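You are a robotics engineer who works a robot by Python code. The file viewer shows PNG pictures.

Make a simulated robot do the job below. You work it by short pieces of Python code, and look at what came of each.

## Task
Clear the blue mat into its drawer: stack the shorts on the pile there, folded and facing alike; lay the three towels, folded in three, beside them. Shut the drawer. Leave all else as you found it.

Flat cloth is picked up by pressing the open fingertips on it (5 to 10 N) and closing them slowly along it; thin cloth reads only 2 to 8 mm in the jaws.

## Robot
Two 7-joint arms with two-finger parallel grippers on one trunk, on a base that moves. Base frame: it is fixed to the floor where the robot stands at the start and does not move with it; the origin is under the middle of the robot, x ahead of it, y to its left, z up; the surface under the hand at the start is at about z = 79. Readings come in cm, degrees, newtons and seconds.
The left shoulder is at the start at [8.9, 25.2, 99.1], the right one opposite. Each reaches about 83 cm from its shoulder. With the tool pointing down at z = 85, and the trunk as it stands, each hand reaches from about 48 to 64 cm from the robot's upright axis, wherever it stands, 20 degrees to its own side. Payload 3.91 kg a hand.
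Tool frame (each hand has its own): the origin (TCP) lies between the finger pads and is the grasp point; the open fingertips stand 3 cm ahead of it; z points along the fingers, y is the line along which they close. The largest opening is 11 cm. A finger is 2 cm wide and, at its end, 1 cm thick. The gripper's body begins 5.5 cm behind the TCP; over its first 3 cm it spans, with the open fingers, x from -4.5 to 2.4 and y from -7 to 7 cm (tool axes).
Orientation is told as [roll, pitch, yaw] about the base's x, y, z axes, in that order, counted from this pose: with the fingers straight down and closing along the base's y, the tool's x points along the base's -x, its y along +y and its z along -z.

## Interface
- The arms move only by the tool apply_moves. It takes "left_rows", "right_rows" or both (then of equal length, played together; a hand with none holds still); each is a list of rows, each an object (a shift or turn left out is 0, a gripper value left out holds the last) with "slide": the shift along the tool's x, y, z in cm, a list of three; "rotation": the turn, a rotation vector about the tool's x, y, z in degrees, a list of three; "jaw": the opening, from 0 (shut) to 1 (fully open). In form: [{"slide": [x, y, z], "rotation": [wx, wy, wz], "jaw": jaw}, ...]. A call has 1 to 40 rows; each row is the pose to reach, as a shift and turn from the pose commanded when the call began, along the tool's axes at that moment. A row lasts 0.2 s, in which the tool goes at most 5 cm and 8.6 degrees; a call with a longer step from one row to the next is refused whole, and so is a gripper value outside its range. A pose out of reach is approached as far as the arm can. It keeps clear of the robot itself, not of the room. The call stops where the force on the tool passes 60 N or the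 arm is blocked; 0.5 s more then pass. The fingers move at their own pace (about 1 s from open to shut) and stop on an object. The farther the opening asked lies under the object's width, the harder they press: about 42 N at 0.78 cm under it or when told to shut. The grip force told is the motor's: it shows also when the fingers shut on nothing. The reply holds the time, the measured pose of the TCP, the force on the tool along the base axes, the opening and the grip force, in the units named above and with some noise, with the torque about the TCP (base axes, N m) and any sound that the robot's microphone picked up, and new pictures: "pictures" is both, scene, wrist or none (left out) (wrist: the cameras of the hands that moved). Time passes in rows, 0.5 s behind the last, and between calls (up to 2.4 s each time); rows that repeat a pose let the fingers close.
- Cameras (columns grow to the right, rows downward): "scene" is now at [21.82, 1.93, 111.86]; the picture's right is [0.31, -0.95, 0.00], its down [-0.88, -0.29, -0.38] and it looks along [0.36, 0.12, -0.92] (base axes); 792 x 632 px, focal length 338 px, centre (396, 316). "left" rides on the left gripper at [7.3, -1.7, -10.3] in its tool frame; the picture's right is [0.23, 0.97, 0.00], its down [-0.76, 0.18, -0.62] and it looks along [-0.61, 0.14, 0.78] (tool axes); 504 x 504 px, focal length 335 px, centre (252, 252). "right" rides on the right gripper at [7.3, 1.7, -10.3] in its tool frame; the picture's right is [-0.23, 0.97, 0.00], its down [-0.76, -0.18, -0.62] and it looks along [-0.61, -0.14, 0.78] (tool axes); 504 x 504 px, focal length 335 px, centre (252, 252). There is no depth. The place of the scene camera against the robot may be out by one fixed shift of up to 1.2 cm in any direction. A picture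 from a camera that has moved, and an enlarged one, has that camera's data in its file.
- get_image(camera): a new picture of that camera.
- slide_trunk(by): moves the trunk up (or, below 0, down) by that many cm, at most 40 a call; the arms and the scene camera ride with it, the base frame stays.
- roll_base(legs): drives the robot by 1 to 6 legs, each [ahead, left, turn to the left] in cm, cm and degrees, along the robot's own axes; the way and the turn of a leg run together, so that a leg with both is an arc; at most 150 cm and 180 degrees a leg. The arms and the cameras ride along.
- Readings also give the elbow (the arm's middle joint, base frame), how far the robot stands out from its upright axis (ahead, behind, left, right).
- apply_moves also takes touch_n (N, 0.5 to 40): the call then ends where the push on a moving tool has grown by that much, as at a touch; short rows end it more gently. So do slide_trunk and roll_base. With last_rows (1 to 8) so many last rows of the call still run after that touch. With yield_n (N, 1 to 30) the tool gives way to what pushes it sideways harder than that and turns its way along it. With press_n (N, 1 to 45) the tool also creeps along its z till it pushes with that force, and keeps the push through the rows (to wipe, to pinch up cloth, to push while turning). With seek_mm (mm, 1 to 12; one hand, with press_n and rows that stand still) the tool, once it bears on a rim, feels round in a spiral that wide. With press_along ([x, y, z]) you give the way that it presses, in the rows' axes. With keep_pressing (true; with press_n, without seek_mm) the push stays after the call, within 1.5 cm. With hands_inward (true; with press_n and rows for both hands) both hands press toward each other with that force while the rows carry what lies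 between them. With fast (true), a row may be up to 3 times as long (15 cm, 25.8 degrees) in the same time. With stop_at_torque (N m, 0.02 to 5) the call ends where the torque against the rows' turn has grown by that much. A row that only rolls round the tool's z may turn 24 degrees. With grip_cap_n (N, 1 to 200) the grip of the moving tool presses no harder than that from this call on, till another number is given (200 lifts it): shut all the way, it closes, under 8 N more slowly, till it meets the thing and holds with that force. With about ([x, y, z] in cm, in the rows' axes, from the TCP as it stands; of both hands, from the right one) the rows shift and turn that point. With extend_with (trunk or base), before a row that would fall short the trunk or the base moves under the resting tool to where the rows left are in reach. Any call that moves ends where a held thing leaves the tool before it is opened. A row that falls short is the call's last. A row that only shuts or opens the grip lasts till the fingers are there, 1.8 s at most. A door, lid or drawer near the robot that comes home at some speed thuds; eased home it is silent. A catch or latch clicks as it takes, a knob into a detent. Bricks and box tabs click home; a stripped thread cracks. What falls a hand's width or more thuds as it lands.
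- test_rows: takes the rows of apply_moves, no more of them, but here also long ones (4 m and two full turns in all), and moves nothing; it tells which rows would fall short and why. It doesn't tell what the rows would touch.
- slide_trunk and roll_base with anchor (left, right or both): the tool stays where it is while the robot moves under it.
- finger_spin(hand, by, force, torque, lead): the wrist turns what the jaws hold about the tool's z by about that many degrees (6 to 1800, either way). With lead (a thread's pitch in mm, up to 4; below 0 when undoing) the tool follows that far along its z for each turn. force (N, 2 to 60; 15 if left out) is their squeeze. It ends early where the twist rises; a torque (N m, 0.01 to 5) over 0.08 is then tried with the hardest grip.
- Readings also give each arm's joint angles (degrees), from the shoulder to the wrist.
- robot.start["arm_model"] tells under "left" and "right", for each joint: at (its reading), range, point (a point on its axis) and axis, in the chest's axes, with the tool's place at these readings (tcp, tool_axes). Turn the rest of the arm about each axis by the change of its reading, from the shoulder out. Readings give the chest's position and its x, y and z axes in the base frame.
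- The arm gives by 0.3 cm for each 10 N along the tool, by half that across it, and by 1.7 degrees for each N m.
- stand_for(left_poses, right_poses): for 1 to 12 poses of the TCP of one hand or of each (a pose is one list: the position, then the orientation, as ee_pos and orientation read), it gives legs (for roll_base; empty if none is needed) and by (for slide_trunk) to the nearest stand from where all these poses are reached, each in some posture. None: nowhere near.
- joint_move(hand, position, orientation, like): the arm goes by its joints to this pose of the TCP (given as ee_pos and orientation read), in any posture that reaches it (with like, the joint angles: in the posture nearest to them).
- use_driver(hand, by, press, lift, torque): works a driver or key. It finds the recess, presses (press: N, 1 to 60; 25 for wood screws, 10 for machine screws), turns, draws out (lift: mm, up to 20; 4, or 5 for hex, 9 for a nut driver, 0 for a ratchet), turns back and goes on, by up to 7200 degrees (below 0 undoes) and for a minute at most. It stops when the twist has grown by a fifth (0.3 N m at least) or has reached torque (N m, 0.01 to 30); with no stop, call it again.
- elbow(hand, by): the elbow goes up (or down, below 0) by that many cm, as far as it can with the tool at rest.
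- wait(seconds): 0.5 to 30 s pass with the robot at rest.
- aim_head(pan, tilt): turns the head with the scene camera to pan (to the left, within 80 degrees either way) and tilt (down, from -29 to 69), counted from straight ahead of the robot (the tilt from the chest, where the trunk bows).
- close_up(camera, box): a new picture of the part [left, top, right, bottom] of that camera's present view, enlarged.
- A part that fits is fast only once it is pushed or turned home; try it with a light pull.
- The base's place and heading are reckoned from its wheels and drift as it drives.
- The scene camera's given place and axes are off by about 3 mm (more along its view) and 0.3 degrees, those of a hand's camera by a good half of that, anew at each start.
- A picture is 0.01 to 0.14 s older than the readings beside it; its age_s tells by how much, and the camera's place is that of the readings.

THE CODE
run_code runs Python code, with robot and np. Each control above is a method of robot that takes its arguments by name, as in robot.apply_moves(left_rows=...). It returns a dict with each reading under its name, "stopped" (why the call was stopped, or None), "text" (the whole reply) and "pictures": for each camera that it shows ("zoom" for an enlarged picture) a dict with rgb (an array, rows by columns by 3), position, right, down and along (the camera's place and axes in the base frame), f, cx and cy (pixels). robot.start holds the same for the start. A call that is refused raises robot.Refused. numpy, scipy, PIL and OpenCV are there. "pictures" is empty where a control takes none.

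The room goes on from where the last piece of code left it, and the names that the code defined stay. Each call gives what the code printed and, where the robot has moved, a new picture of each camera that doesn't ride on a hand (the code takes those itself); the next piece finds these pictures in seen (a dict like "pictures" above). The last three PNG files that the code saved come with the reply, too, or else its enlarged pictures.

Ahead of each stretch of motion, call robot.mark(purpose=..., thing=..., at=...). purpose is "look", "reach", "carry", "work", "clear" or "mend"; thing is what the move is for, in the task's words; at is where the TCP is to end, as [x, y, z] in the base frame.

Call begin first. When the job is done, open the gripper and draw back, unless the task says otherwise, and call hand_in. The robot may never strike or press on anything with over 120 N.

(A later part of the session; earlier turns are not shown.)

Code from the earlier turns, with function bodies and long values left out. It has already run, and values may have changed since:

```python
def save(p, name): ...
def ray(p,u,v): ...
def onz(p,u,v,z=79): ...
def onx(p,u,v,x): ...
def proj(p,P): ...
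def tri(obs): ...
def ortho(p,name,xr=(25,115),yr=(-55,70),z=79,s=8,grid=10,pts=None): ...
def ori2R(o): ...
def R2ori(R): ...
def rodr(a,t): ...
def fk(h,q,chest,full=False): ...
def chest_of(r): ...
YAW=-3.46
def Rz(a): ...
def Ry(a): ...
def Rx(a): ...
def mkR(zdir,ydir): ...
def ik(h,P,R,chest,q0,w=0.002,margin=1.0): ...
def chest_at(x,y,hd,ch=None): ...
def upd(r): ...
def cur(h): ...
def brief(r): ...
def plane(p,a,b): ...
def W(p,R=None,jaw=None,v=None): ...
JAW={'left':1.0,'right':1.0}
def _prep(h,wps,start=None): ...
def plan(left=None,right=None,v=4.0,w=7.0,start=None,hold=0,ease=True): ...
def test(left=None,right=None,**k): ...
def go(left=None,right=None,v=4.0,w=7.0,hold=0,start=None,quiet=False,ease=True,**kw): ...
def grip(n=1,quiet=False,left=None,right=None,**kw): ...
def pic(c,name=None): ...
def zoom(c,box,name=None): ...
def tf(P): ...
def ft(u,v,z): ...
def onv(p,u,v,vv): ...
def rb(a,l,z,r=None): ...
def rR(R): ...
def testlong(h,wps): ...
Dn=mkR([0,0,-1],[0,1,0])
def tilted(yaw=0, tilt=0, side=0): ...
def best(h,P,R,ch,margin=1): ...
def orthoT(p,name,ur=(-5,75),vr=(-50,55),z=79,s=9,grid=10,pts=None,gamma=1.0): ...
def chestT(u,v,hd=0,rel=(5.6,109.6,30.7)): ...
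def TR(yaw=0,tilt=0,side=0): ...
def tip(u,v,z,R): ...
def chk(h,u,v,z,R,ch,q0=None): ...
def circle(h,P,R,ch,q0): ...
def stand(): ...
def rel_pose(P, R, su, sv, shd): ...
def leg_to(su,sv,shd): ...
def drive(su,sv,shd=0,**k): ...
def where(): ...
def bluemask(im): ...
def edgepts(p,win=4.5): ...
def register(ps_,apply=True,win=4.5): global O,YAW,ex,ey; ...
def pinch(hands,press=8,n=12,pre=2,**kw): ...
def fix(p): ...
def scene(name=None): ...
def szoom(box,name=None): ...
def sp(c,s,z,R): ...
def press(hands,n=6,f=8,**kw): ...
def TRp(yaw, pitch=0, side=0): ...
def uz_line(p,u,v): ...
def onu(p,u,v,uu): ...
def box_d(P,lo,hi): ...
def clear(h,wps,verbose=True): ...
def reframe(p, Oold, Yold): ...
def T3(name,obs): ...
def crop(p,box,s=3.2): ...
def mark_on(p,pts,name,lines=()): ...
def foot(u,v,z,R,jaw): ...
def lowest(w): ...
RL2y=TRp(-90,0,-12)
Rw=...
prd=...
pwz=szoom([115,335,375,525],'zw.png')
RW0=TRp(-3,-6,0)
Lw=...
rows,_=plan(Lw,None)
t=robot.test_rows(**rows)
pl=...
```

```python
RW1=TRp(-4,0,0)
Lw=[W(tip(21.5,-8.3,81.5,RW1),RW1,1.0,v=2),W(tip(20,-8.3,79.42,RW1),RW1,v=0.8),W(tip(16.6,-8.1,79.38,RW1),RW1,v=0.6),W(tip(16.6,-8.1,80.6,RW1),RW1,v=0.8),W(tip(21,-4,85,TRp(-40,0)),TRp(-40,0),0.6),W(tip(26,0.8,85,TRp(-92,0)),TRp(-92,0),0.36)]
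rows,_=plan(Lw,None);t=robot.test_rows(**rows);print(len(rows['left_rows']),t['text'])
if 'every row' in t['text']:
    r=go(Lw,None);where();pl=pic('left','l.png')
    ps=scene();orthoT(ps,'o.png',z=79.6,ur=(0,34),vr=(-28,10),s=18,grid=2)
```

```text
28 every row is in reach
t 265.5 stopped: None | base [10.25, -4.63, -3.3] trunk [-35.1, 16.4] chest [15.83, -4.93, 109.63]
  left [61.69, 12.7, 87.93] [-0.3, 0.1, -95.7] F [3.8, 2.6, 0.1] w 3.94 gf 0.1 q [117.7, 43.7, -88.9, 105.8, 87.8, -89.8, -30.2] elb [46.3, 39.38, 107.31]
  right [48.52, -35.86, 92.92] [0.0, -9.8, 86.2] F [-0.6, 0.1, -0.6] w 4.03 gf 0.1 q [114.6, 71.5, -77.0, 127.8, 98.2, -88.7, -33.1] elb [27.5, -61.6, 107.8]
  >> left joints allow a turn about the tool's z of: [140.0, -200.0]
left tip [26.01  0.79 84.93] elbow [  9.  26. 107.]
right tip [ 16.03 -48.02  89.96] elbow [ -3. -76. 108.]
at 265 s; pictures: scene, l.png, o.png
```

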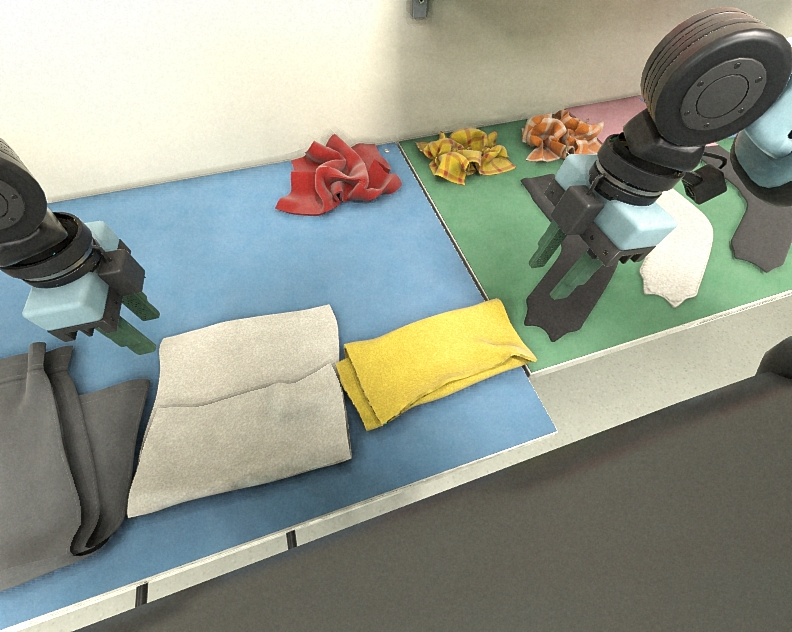

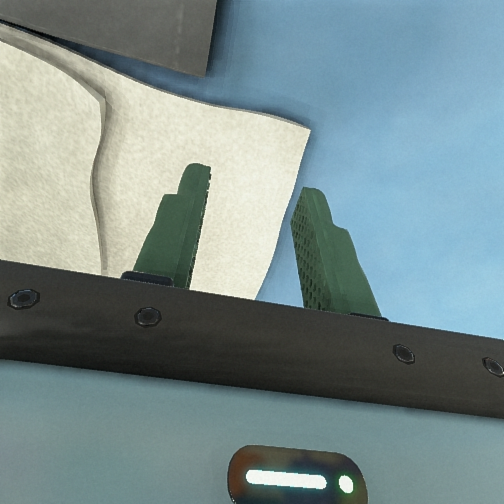

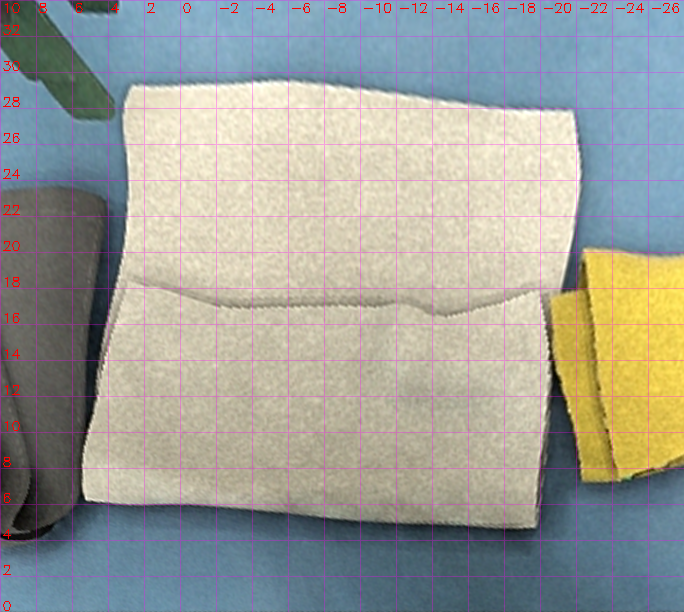

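```python
print(tf(onz(pl,310,130,79.15)))
RLw2=TRp(-92,0);RRw2=TRp(88,0)
Lw=[W(tip(26.5,0.3,84,RLw2),RLw2,0.36),W(tip(26.5,0.2,80.0,RLw2),RLw2,0.36,v=2)]
Rw=[W(tip(25.3,-21,85,RRw2),RRw2,0.36),W(tip(25.4,-19.3,80.4,RRw2),RRw2,0.36,v=2)]
r=go(Lw,Rw,quiet=True)
r=pinch(['left','right'],press=8,n=4,pre=5)
ps=scene();pl=pic('left','l.png');pr=pic('right','r.png')
orthoT(ps,'o.png',z=79.6,ur=(0,34),vr=(-28,10),s=18,grid=2);
```

```text
[28.96  2.45 79.15]
t 276.4 stopped: None | base [10.25, -4.63, -3.3] trunk [-35.1, 16.4] chest [15.74, -4.91, 109.62]
  left [62.08, 11.99, 82.03] [0.3, -0.4, -95.9] F [3.1, 2.2, 8.1] w 0.77 gf 4.6 q [112.5, 42.1, -92.2, 103.4, 82.2, -83.4, -30.6] elb [46.61, 38.6, 104.61]
  right [59.73, -7.22, 82.68] [0.0, -0.3, 84.2] F [0.4, 1.5, 8.7] w 0.43 gf 42.9 q [112.0, 11.8, -90.8, 89.0, 81.6, -87.0, -10.3] elb [48.5, -36.02, 103.51]
  >> left joints allow a turn about the tool's z of: [140.0, -200.0]
  >> right joints allow a turn about the tool's z of: [190.0, -160.0]
left tip [26.47  0.08 79.03] elbow [  9.  26. 105.]
right tip [ 25.36 -19.21  79.68] elbow [ 16. -49. 104.]
at 276 s; pictures: scene, l.png, r.png, o.png
```

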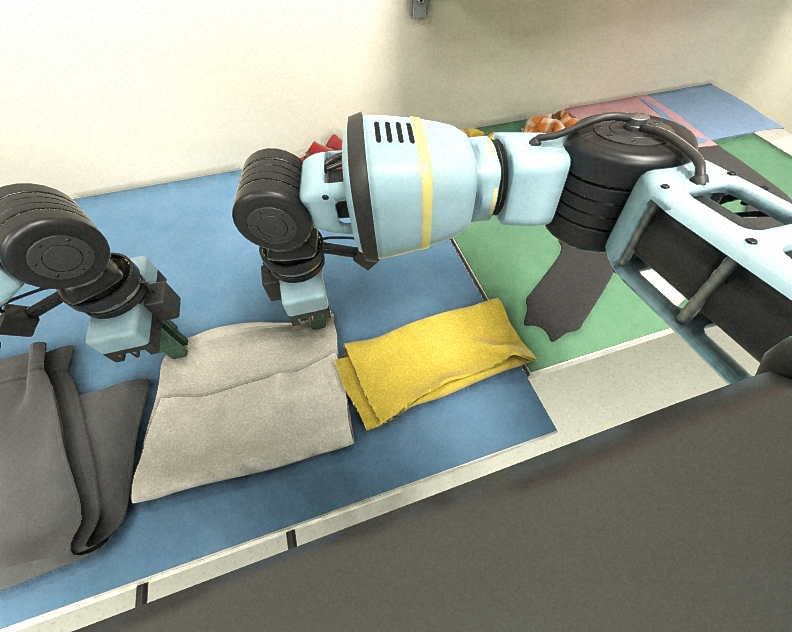

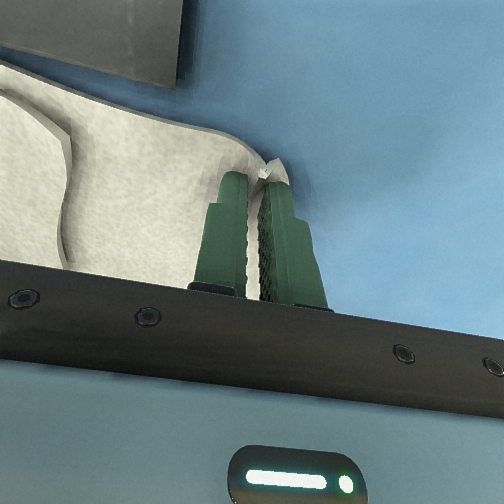

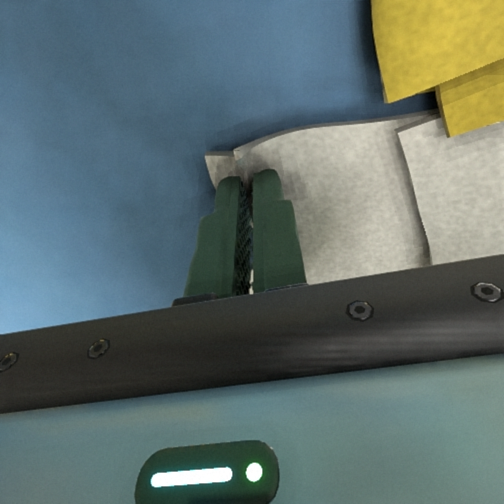

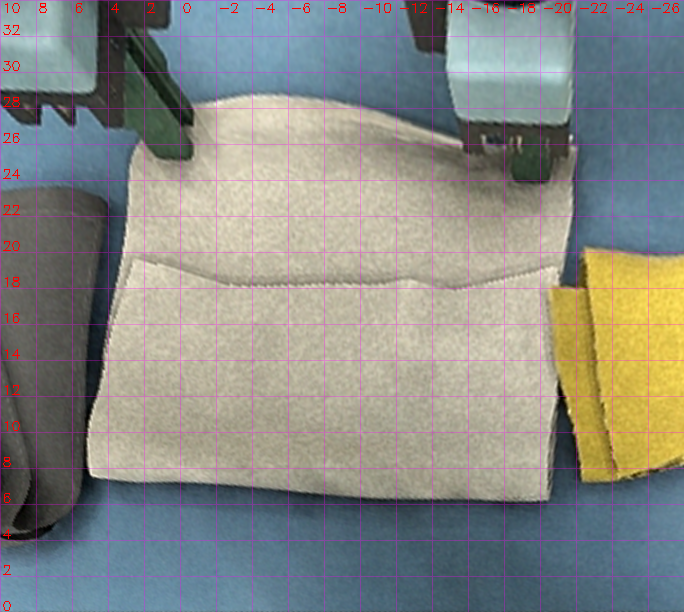

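```python
robot.mark(purpose='mend', thing='white towel', at=list(tip(13.5,1.5,81.5,RLw2)))
arc=[(-0.1,0.4,0,0.15),(-1.0,3.4,2,1.2),(-5.5,6.3,8,1.2),(-10,5.0,13,1.2),(-12.9,2.6,14,1.2)]
Lw=[W(tip(26.5+du,0.1+0.11*-du,79.1+dz,TRp(-92,pt)),TRp(-92,pt),0.0,v=vv) for du,dz,pt,vv in arc]
Rw=[W(tip(25.4+du*0.97,-19.2+0.1*-du,79.6+dz,TRp(88,pt)),TRp(88,pt),0.0,v=vv) for du,dz,pt,vv in arc]
rows,_=plan(Lw,Rw,v=1.2);t=robot.test_rows(**rows);print(len(rows['left_rows']),t['text'])
if 'every row' in t['text']:
    r=go(Lw,Rw,v=1.2);where()
    pl=pic('left','l.png');pr=pic('right','r.png')
```

```text
19 every row is in reach
t 280.7 stopped: None | base [10.25, -4.63, -3.3] trunk [-35.1, 16.4] chest [15.8, -4.91, 109.71]
  left [48.68, 14.25, 84.3] [13.4, 0.5, -95.5] F [4.2, 1.2, 1.0] w 0.34 gf 36.8 q [111.3, 56.9, -93.9, 142.2, 64.1, -86.0, -5.5] elb [40.9, 45.11, 105.1]
  right [46.74, -5.09, 84.69] [-13.7, -0.4, 84.4] F [0.0, 2.2, 0.1] w 0.41 gf 42.3 q [114.5, 9.8, -95.3, 120.8, 68.9, -92.8, 23.6] elb [48.9, -34.9, 104.8]
  >> left joints allow a turn about the tool's z of: [170.0, -180.0]
  >> right joints allow a turn about the tool's z of: [160.0, -200.0]
left tip [13.64  1.49 81.38] elbow [  3.  32. 105.]
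right tip [ 12.97 -17.94  81.78] elbow [ 16. -48. 105.]
at 281 s; pictures: scene, l.png, r.png
```

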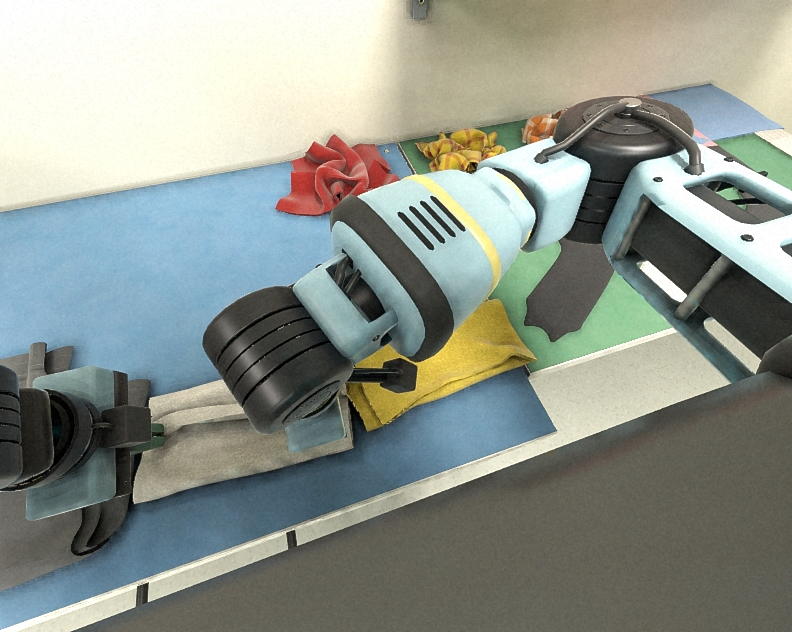

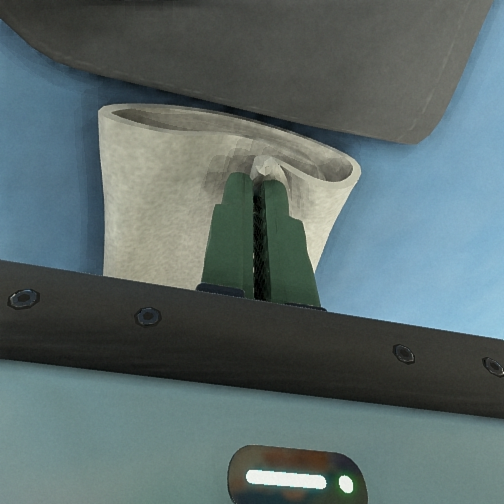

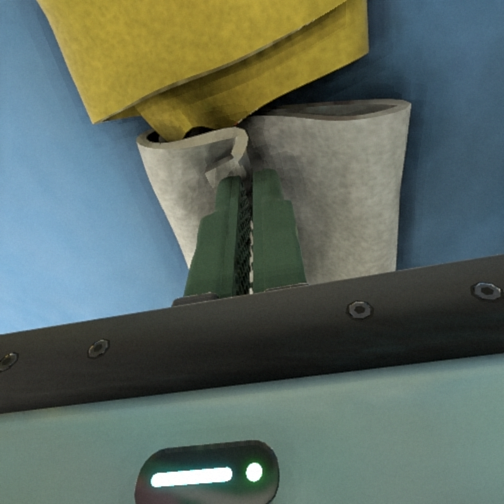

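```python
print('red NL',tf(onz(prd,53,492,79.3)),tf(onz(prd,80,437,80)),tf(onz(prd,130,405,79.6)),'long edge',tf(onz(prd,150,518,79.3)),'FL',tf(onz(prd,135,243,79.4)))
robot.mark(purpose='clear', thing='white towel', at=list(tip(20,0,88,RLw2)))
RLr=TR(-30,25,0)
Lw=[W(tip(11.9,1.5,81.5,TRp(-92,10)),TRp(-92,10),0.35,v=0.45),W(tip(7.8,1.6,81.9,TRp(-92,-2)),TRp(-92,-2),0.35,v=1.2),W(tip(9,1,87,TRp(-92,-3)),TRp(-92,-3),0.37),W(tip(51,-15,86,RLr),RLr,0.36)]
Rw=[W(tip(11.3,-17.9,82,TRp(88,10)),TRp(88,10),0.35,v=0.45),W(tip(7.3,-17.8,82.4,TRp(88,-2)),TRp(88,-2),0.35,v=1.2),W(tip(8.4,-21,87.5,TRp(90,-3)),TRp(90,-3),0.37),W(tip(22,-42,90,TRp(120,0,5)),TRp(120,0,5),0.36)]
ds=clear('right',Rw)
rows,_=plan(Lw,Rw);t=robot.test_rows(**rows);print(len(rows['left_rows']),t['text'])
if 'every row' in t['text'] and ds.min()>2.5:
    r=go(Lw,Rw);where()
    pl=pic('left','l.png');ps=scene()
    orthoT(ps,'o.png',z=80.2,ur=(0,34),vr=(-50,10),s=14,grid=2)
```

```text
red NL [ 53.43 -16.38  79.3 ] [ 55.39 -17.84  80.  ] [ 57.3  -19.93  79.6 ] long edge [ 50.84 -19.67  79.3 ] FL [ 68.42 -21.68  79.4 ]
right shelf clearance [15. 15. 15. 15. 15. 16. 16. 15. 15. 16. 17. 18. 17. 14. 10.  9.] lowest elbow 103
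26 every row is in reach
t 286.3 stopped: None | base [10.24, -4.63, -3.3] trunk [-35.1, 16.4] chest [15.8, -4.9, 109.62]
  left [84.56, -3.82, 88.89] [0.4, -25.0, -33.8] F [2.0, 0.2, 0.6] w 4.03 gf 0.1 q [115.8, 4.5, -82.7, 41.1, 78.4, -66.0, 6.5] elb [52.3, 17.78, 106.1]
  right [54.76, -30.04, 93.08] [-2.4, -4.1, 116.3] F [-0.1, 0.5, -0.2] w 4.06 gf 0.1 q [115.1, 53.1, -77.0, 116.6, 92.9, -94.9, -56.2] elb [36.81, -56.31, 107.1]
  >> left joints allow a turn about the tool's z of: [180.0, -170.0]
  >> right joints allow a turn about the tool's z of: [230.0, -110.0]
left tip [ 51.02 -14.84  86.17] elbow [ 16.   5. 106.]
right tip [ 21.88 -42.07  90.09] elbow [  6. -70. 107.]
at 286 s; pictures: scene, l.png, o.png
```

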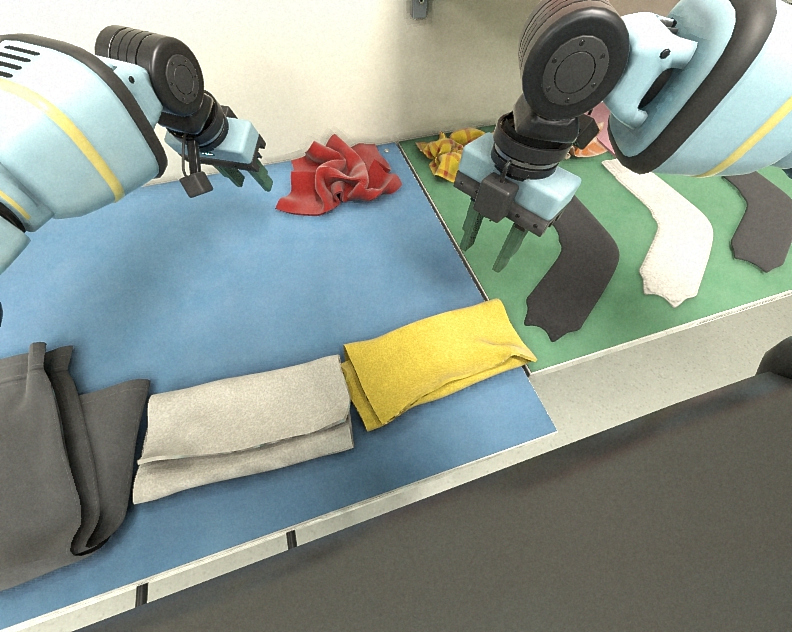

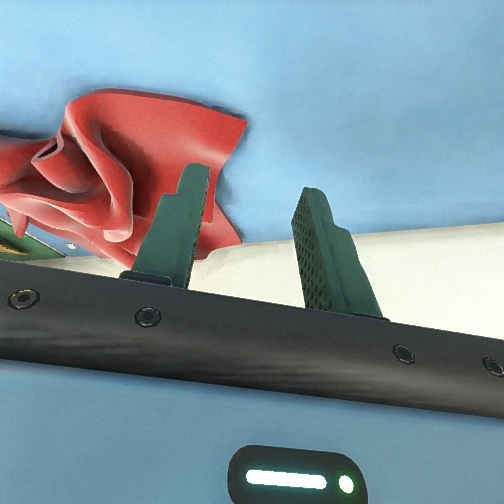

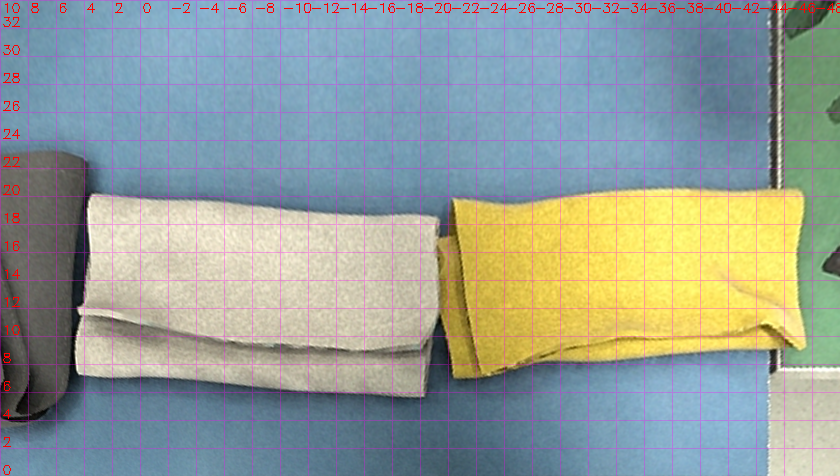

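```python
T3('NL',[(pl,248,121),(prd,53,492)])
for q in ((248,121),(232,152),(216,178),(200,104)): print(tf(onz(pl,*q,79.3)))
orthoT(pl,'o.png',z=79.4,ur=(44,70),vr=(-34,-8),s=24,grid=2);
```

```text
NL [ 52.4 -16.3  79.7] 7.9
[ 52.46 -16.24  79.3 ]
[ 54.64 -18.09  79.3 ]
[ 56.88 -20.23  79.3 ]
[ 50.68 -18.52  79.3 ]
at 286 s; pictures: o.png
```

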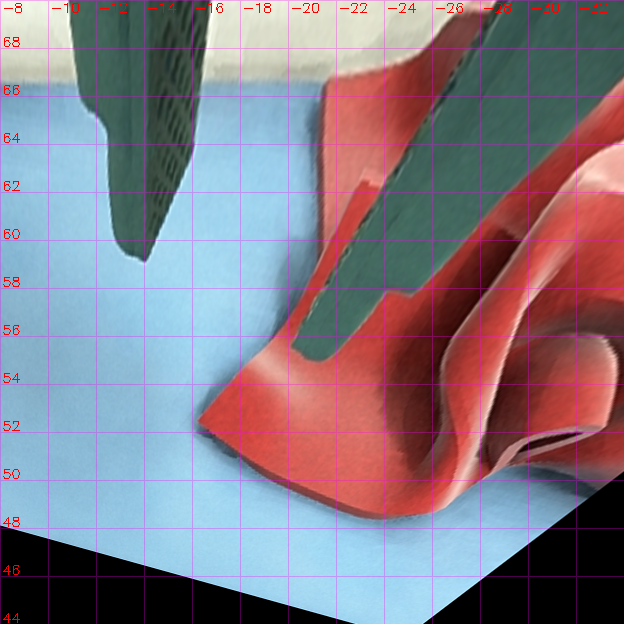

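```python
robot.mark(purpose='reach', thing='red towel', at=list(tip(52.8,-19.7,79.4,RLr)))
su,sv,shd=stand()
r=drive(su+7,sv,shd,anchor='left');where()
pl=pic('left');c=tf(onz(pl,248,121,79.0));print(c)
mark_on(pl,[],'l.png');orthoT(pl,'o.png',z=79.1,ur=(44,70),vr=(-34,-8),s=24,grid=2);
```

```text
t 288.4 stopped: None | base [17.84, -5.24, -3.3] trunk [-35.1, 16.3] chest [22.88, -5.39, 109.76]
  left [84.63, -3.86, 88.91] [0.4, -25.1, -33.9] F [2.0, 0.4, 0.8] w 4.03 gf 0.0 q [115.1, 17.6, -85.4, 72.2, 73.0, -68.5, 25.9] elb [59.0, 24.89, 105.8]
  right [61.85, -30.48, 93.06] [-2.4, -4.1, 116.3] F [-0.3, 0.1, -0.2] w 4.06 gf 0.0 q [114.9, 53.0, -77.1, 116.6, 92.7, -94.7, -56.2] elb [43.91, -56.8, 107.2]
  stand [-16.6 -20.    0.4]
left tip [ 51.1  -14.88  86.19] elbow [ 23.  13. 106.]
right tip [ 28.98 -42.05  90.07] elbow [ 13. -70. 107.]
[ 52.78 -16.39  79.  ]
at 288 s; pictures: scene, l.png, o.png
```

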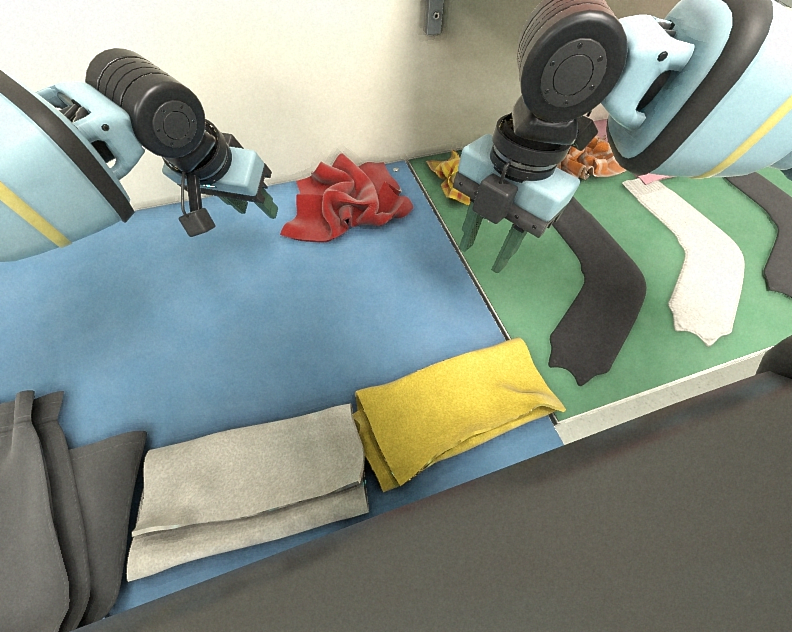

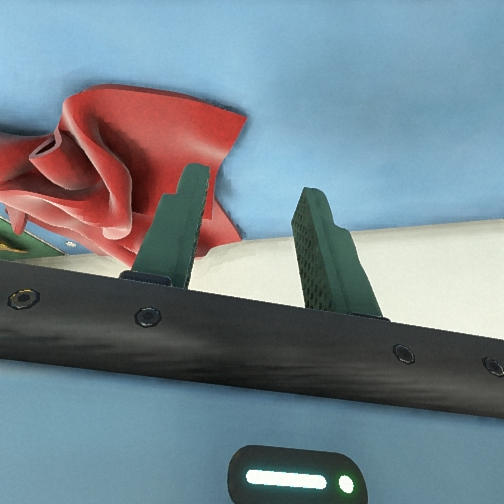

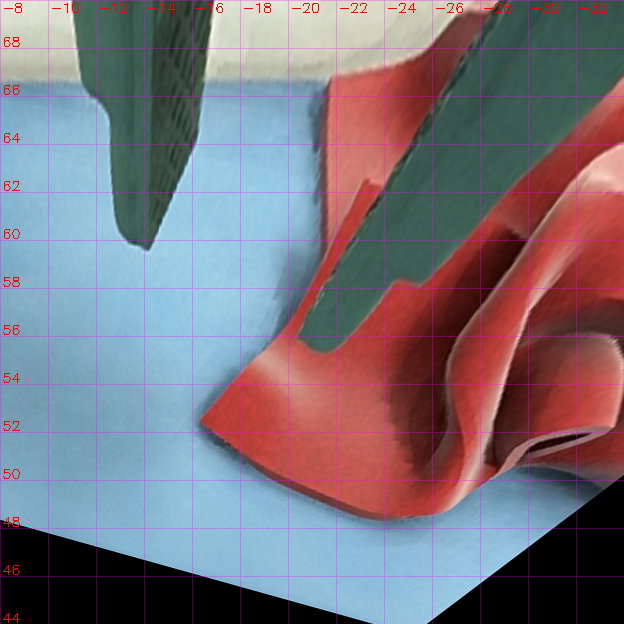

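```python
RLr=TR(-42,20,0)
cc=np.array([52.5,-16.3])+2.3*np.array([.74,-.67])+2.65*np.array([-.67,-.74])
Pf=tip(cc[0],cc[1],79.4,RLr)
Lw=[W(Pf-RLr[:,2]*3.5,RLr,0.36),W(Pf-RLr[:,2]*0.9,RLr,0.36,v=2)]
rows,_=plan(Lw+[W(Pf,RLr)],None);t=robot.test_rows(**rows);print(len(rows['left_rows']),t['text'])
def pinch(hands,press=8,n=4,pre=5,**kw):
    rows={}
    for h in hands:
        j0=JAW[h];rows[h+'_rows']=[dict(jaw=j0)]*pre+[dict(jaw=float(j)) for j in np.linspace(j0,0,n+1)[1:]]+[dict(jaw=0.0)]*3
    r=upd(robot.apply_moves(**rows,press_n=press,**kw))
    for h in hands: JAW[h]=0.0
    brief(r);where();return r
if 'every row' in t['text']:
    r=go(Lw,None,v=3,quiet=True);pl0=pic('left','l0.png')
    r=pinch(['left']);pl=pic('left','l.png')
```

```text
5 every row is in reach
t 293.6 stopped: None | base [17.86, -5.24, -3.3] trunk [-35.1, 16.3] chest [22.85, -5.4, 109.75]
  left [86.11, -8.99, 82.32] [-0.2, -20.4, -45.9] F [2.2, 0.3, 9.7] w 0.38 gf 42.1 q [109.5, 3.1, -83.9, 47.5, 77.7, -66.1, 1.9] elb [58.81, 16.5, 102.6]
  right [61.85, -30.5, 93.09] [-2.5, -4.0, 116.3] F [0.1, 0.3, -0.2] w 4.06 gf 0.0 q [114.9, 53.0, -77.1, 116.6, 92.7, -94.7, -56.2] elb [43.91, -56.8, 107.2]
  >> left joints allow a turn about the tool's z of: [170.0, -170.0]
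left tip [ 52.56 -19.99  79.51] elbow [ 23.   4. 103.]
right tip [ 28.99 -42.07  90.1 ] elbow [ 13. -70. 107.]
at 294 s; pictures: scene, l0.png, l.png
```

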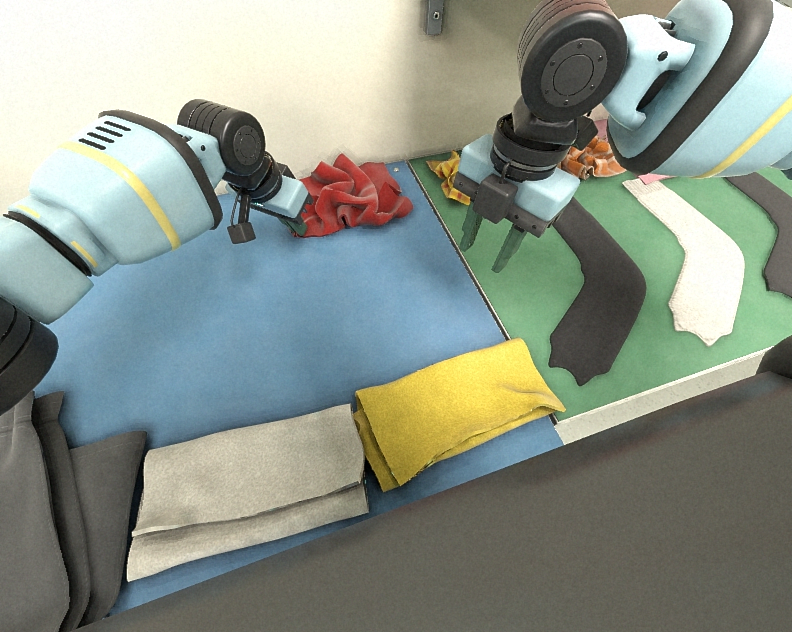

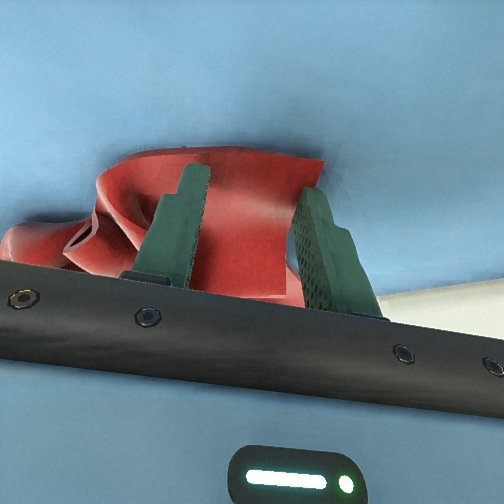

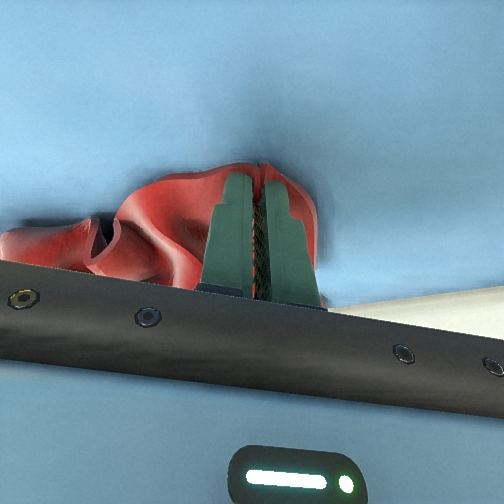

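```python
robot.mark(purpose='work', thing='red towel', at=list(tip(30,-5,81,RLr)))
RLr2=TR(-40,10,-10)
Lw=[W(tip(50.5,-18.8,81,RLr),RLr,v=1.2),W(tip(30,-5,81.2,RLr2),RLr2,v=2.0)]
rows,_=plan(Lw,None);t=robot.test_rows(**rows);print(len(rows['left_rows']),t['text'])
if 'every row' in t['text']:
    r=go(Lw,None);where();pl=pic('left','l.png');ps=scene()
    prd=szoom([150,170,430,380],'zr.png')
```

```text
16 every row is in reach
t 297.2 stopped: None | base [17.86, -5.24, -3.3] trunk [-35.1, 16.3] chest [22.94, -5.39, 109.71]
  left [65.17, 7.39, 83.95] [-9.7, -9.4, -41.9] F [2.1, 0.1, 0.6] w 0.36 gf 42.2 q [106.4, 45.6, -83.6, 113.5, 83.5, -77.6, 27.5] elb [52.1, 39.81, 102.69]
  right [61.92, -30.53, 93.07] [-2.4, -4.1, 116.3] F [-0.2, 0.0, -0.1] w 4.06 gf 0.1 q [115.0, 53.1, -77.1, 116.6, 92.7, -94.7, -56.2] elb [43.89, -56.8, 107.1]
  >> left joints allow a turn about the tool's z of: [200.0, -140.0]
left tip [29.91 -4.99 81.03] elbow [ 15.  27. 103.]
right tip [ 29.05 -42.09  90.08] elbow [ 13. -70. 107.]
at 297 s; pictures: scene, l.png, zr.png
```

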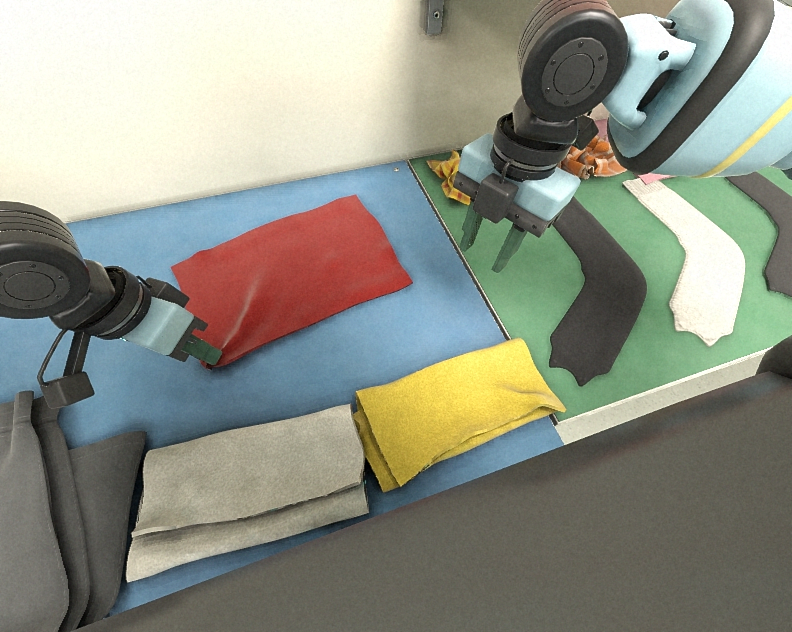

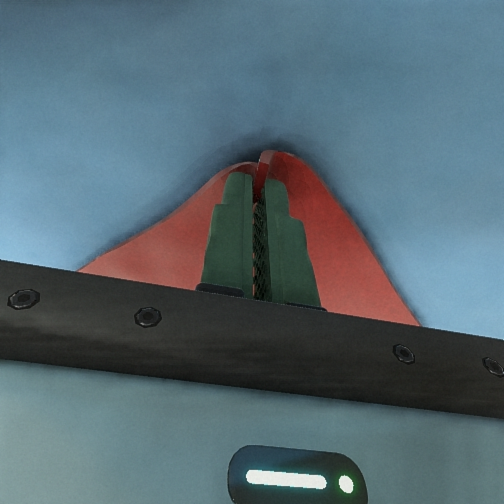

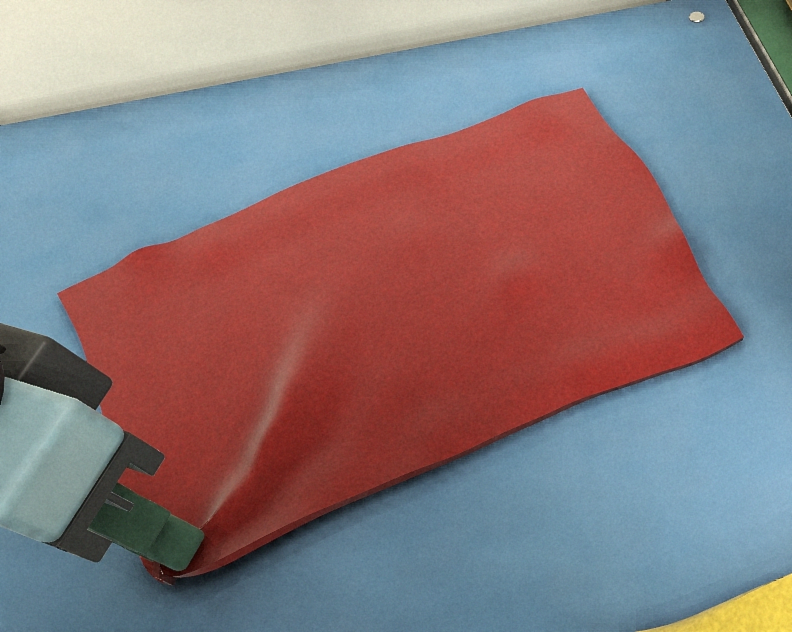

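```python
print('FL',tf(onz(prd,58,294,79.3)),tf(onz(prd,90,365,79.3)),tf(onz(prd,135,250,79.5)),'FR',tf(onz(prd,584,88,79.3)),'NR',tf(onz(prd,743,338,79.3)))
robot.mark(purpose='reach', thing='red towel', at=list(tip(50,0,79.4,RLr)))
r=drive(-17.5,-3,0.4,anchor='left');where()
r=upd(robot.aim_head(pan=0,tilt=52))
ps=scene();register(ps,False);orthoT(ps,'o.png',z=79.3,ur=(15,70),vr=(-45,20),s=12,grid=5);
```

```text
FL [51.11  2.45 79.3 ] [44.87  0.49 79.3 ] [53.25 -2.08 79.5 ] FR [ 60.19 -32.53  79.3 ] NR [ 35.3  -35.84  79.3 ]
t 301.4 stopped: None | base [17.64, 12.58, -3.3] trunk [-35.1, 16.4] chest [23.14, 12.26, 109.68]
  left [65.25, 8.22, 83.86] [-10.0, -9.4, -41.8] F [1.9, 0.4, 0.8] w 0.36 gf 41.5 q [108.1, 17.9, -85.6, 98.3, 79.6, -78.6, 40.3] elb [58.49, 42.9, 101.82]
  right [62.15, -12.77, 93.04] [-2.4, -4.1, 116.4] F [0.3, 0.4, -0.1] w 4.06 gf 0.1 q [115.0, 53.0, -77.0, 116.6, 92.8, -94.8, -56.2] elb [44.18, -38.99, 107.12]
  stand [-17.9  -2.2   0.4]
left tip [29.92 -4.17 80.95] elbow [ 21.  31. 102.]
right tip [ 28.13 -24.36  90.05] elbow [ 12. -52. 107.]
register du -0.22 dv -0.11 dyaw -0.71 {'L': (19, 25), 'R': (4, 25), 'F': (25, 79), 'B': (37, 41)}
at 303 s; pictures: scene, o.png
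```

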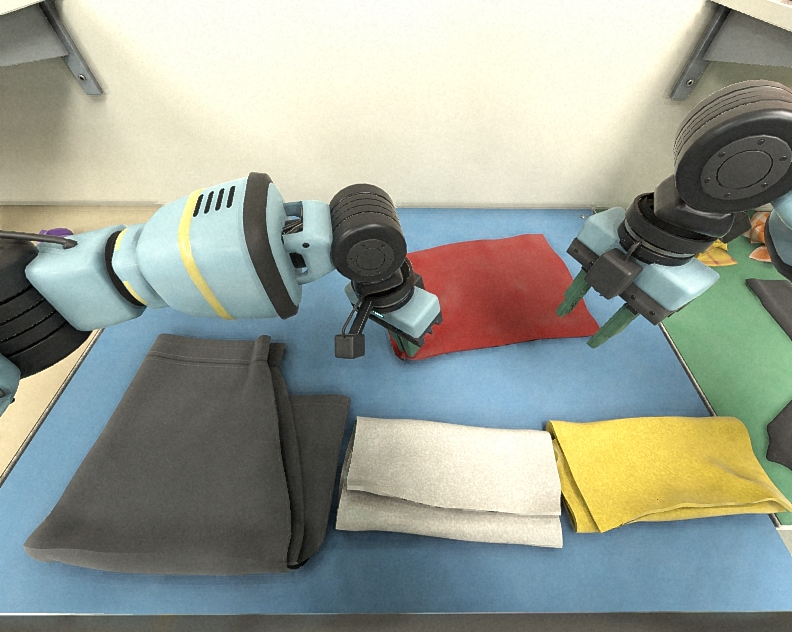

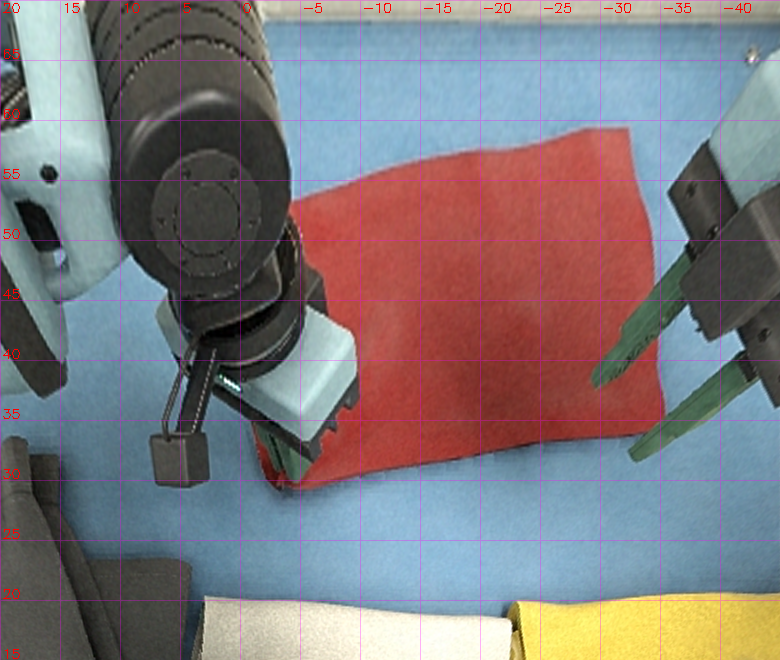

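```python
RLr3=TRp(-45,5,-38);RRr=TR(197,-12,0)
RRr=Rz(YAW)@Rz(17)@Ry(-12)@Rz(180)@Dn
Lw=[W(tip(29.9,-4.0,81.3,RLr3),RLr3),W(tip(29.9,-4.0,81.3,RLr3),RLr3)]
Rw=[W(tip(43,-14,89,TRp(160,8,3)),TRp(160,8,3),0.36),W(tip(48.5,-0.5,84,RRr),RRr,0.36)]
print(lowest(Lw[0]))
rows,_=plan(Lw+Lw[-1:],Rw+[W(tip(49.3,-0.3,79.5,RRr),RRr)]);t=robot.test_rows(**rows);print(len(rows['left_rows']),t['text'])
if 'every row' in t['text']:
    r=go(Lw,Rw);where();pr=pic('right')
    mark_on(pr,[],'r.png',foot(49.3,-0.3,79.7,RRr,0.36))
```

```text
[32.4  6.6 84.1]
14 every row is in reach
t 305.7 stopped: None | base [17.64, 12.59, -3.3] trunk [-35.1, 16.4] chest [23.09, 12.28, 109.76]
  left [65.12, 9.53, 83.67] [-25.9, -29.0, -40.3] F [2.3, -0.2, 1.3] w 0.36 gf 41.4 q [96.8, 31.4, -78.9, 108.3, 76.1, -56.8, 28.8] elb [54.7, 50.59, 97.19]
  right [83.46, 9.81, 86.89] [-0.1, 11.9, -166.6] F [0.0, 0.3, 0.1] w 4.06 gf 0.0 q [114.8, -0.4, -84.5, 50.4, 75.3, -80.6, -145.6] elb [56.6, -11.61, 105.6]
  >> left joints allow a turn about the tool's z of: [200.0, -180.0]
  >> right joints allow a turn about the tool's z of: [340.0, -20.0]
left tip [29.92 -3.99 81.31] elbow [17. 38. 97.]
right tip [48.52 -0.51 83.95] elbow [ 23. -24. 106.]
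at 306 s; pictures: scene, r.png
```

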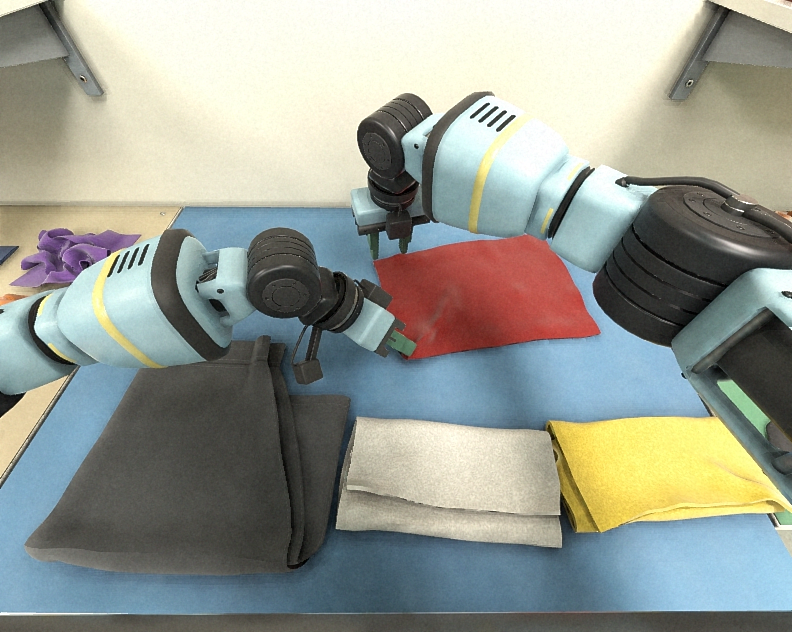

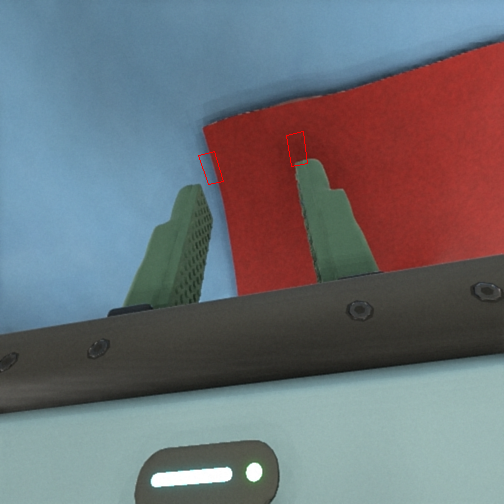

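```python
Pf=tip(49.9,-0.85,79.7,RRr)
r=go(None,[W(Pf-RRr[:,2]*0.9,RRr,0.36)],v=2,quiet=True)
r=pinch(['right']);pr=pic('right','r.png')
```

```text
t 310.1 stopped: None | base [17.64, 12.6, -3.3] trunk [-35.1, 16.4] chest [23.11, 12.27, 109.64]
  left [65.1, 9.55, 83.67] [-25.9, -29.1, -40.2] F [3.2, -0.1, 1.1] w 0.36 gf 42.1 q [97.0, 31.4, -78.8, 108.4, 76.1, -56.9, 28.9] elb [54.67, 50.6, 97.11]
  right [84.82, 9.44, 82.83] [0.2, 12.5, -166.9] F [0.4, -0.5, 7.6] w 0.46 gf 28.1 q [112.4, -3.2, -87.5, 42.8, 75.6, -75.2, -149.2] elb [56.42, -10.0, 103.99]
  >> right joints allow a turn about the tool's z of: [330.0, -20.0]
left tip [29.91 -3.97 81.31] elbow [17. 38. 97.]
right tip [49.94 -0.8  79.9 ] elbow [ 22. -22. 104.]
at 310 s; pictures: scene, r.png
```

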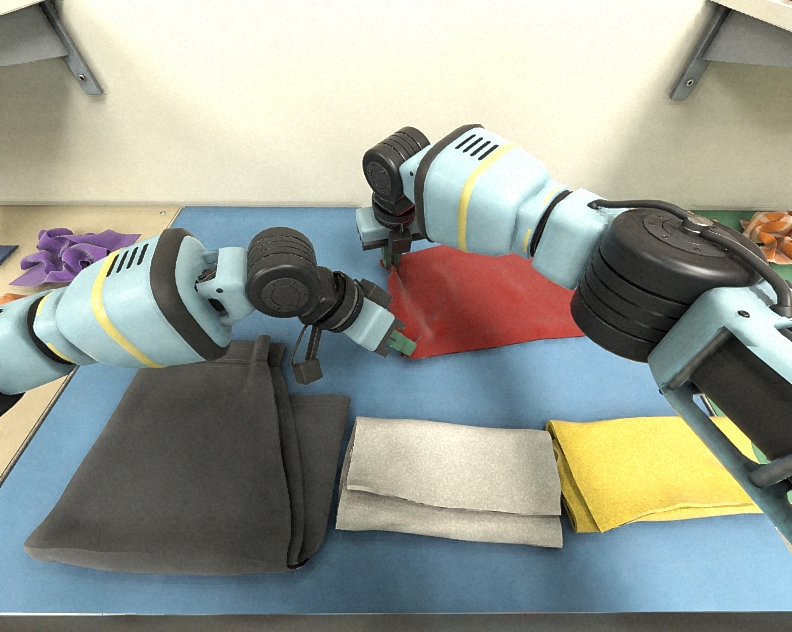

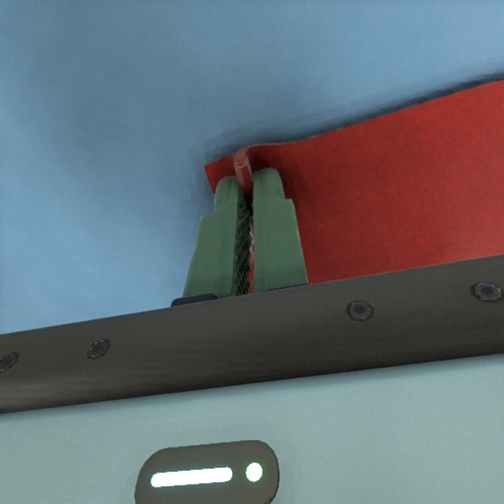

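```python
robot.mark(purpose='work', thing='red towel', at=list(tip(46,-5,115,TRp(-90,30))))
RLa=TRp(-65,15,-20);RRa=TRp(140,20,5)
RLb=TRp(-90,32,-8);RRb=TRp(90,32,8)
Lw=[W(tip(30.2,-4,84,TRp(-47,5,-35)),TRp(-47,5,-35),v=1.5),W(tip(34,-3.5,99,RLa),RLa),W(tip(47,-5,115.5,RLb),RLb)]
Rw=[W(tip(49.9,-2.5,83.8,TRp(190,12,0)),TRp(190,12,0),v=1.5),W(tip(48,-18,99,RRa),RRa),W(tip(47,-25.8,115.5,RRb),RRb)]
rows,ab=plan(Lw,Rw,v=2.2,w=5.5)
tl=ab['left'][0]+3*ab['left'][1][:,:,2];tr=ab['right'][0]+3*ab['right'][1][:,:,2];print(np.linalg.norm(tl-tr,axis=1).round(1))
ds=clear('right',Rw)
t=robot.test_rows(**rows);print(len(rows['left_rows']),t['text'])
if 'every row' in t['text'] and ds.min()>2.5 and np.linalg.norm(tl-tr,axis=1).max()<21.5:
    r=go(Lw,Rw,v=2.2,w=5.5);where()
    ps=scene();pz=szoom([340,0,680,330],'z.png')
    pl=pic('left','l.png');pr=pic('right','r.png')
```

```text
[20.3 20.1 19.8 19.6 19.2 18.9 18.7 18.5 18.6 18.8 19.1 19.6 20.  20.3 20.4 20.5 20.5 20.5 20.5 20.5 20.5 20.6 20.7 20.8]
right shelf clearance [22. 21. 21. 19. 17. 14. 13. 11. 11. 10.  9.  9.  9.  8.  8.  8.  8.  8.  8.] lowest elbow 104
24 every row is in reach
t 315.4 stopped: None | base [17.64, 12.6, -3.3] trunk [-35.1, 16.4] chest [23.12, 12.3, 109.74]
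  left [80.78, 5.91, 117.95] [31.7, -8.1, -94.0] F [4.0, -1.5, 0.2] w 0.36 gf 42.3 q [142.9, 1.3, -77.7, 58.8, 79.5, -89.1, -30.4] elb [56.72, 33.51, 121.91]
  right [79.58, -15.4, 117.66] [-31.5, -8.2, 86.2] F [-0.1, 3.5, -0.7] w 0.43 gf 27.3 q [134.0, 37.7, -65.6, 80.9, 78.7, -95.8, -45.9] elb [49.3, -32.71, 116.4]
  >> left joints allow a turn about the tool's z of: [140.0, -200.0]
  >> right joints allow a turn about the tool's z of: [220.0, -120.0]
left tip [ 47.09  -5.13 115.42] elbow [ 20.  21. 122.]
right tip [ 47.26 -25.74 115.13] elbow [ 17. -45. 116.]
at 316 s; pictures: scene, z.png, l.png, r.png
```

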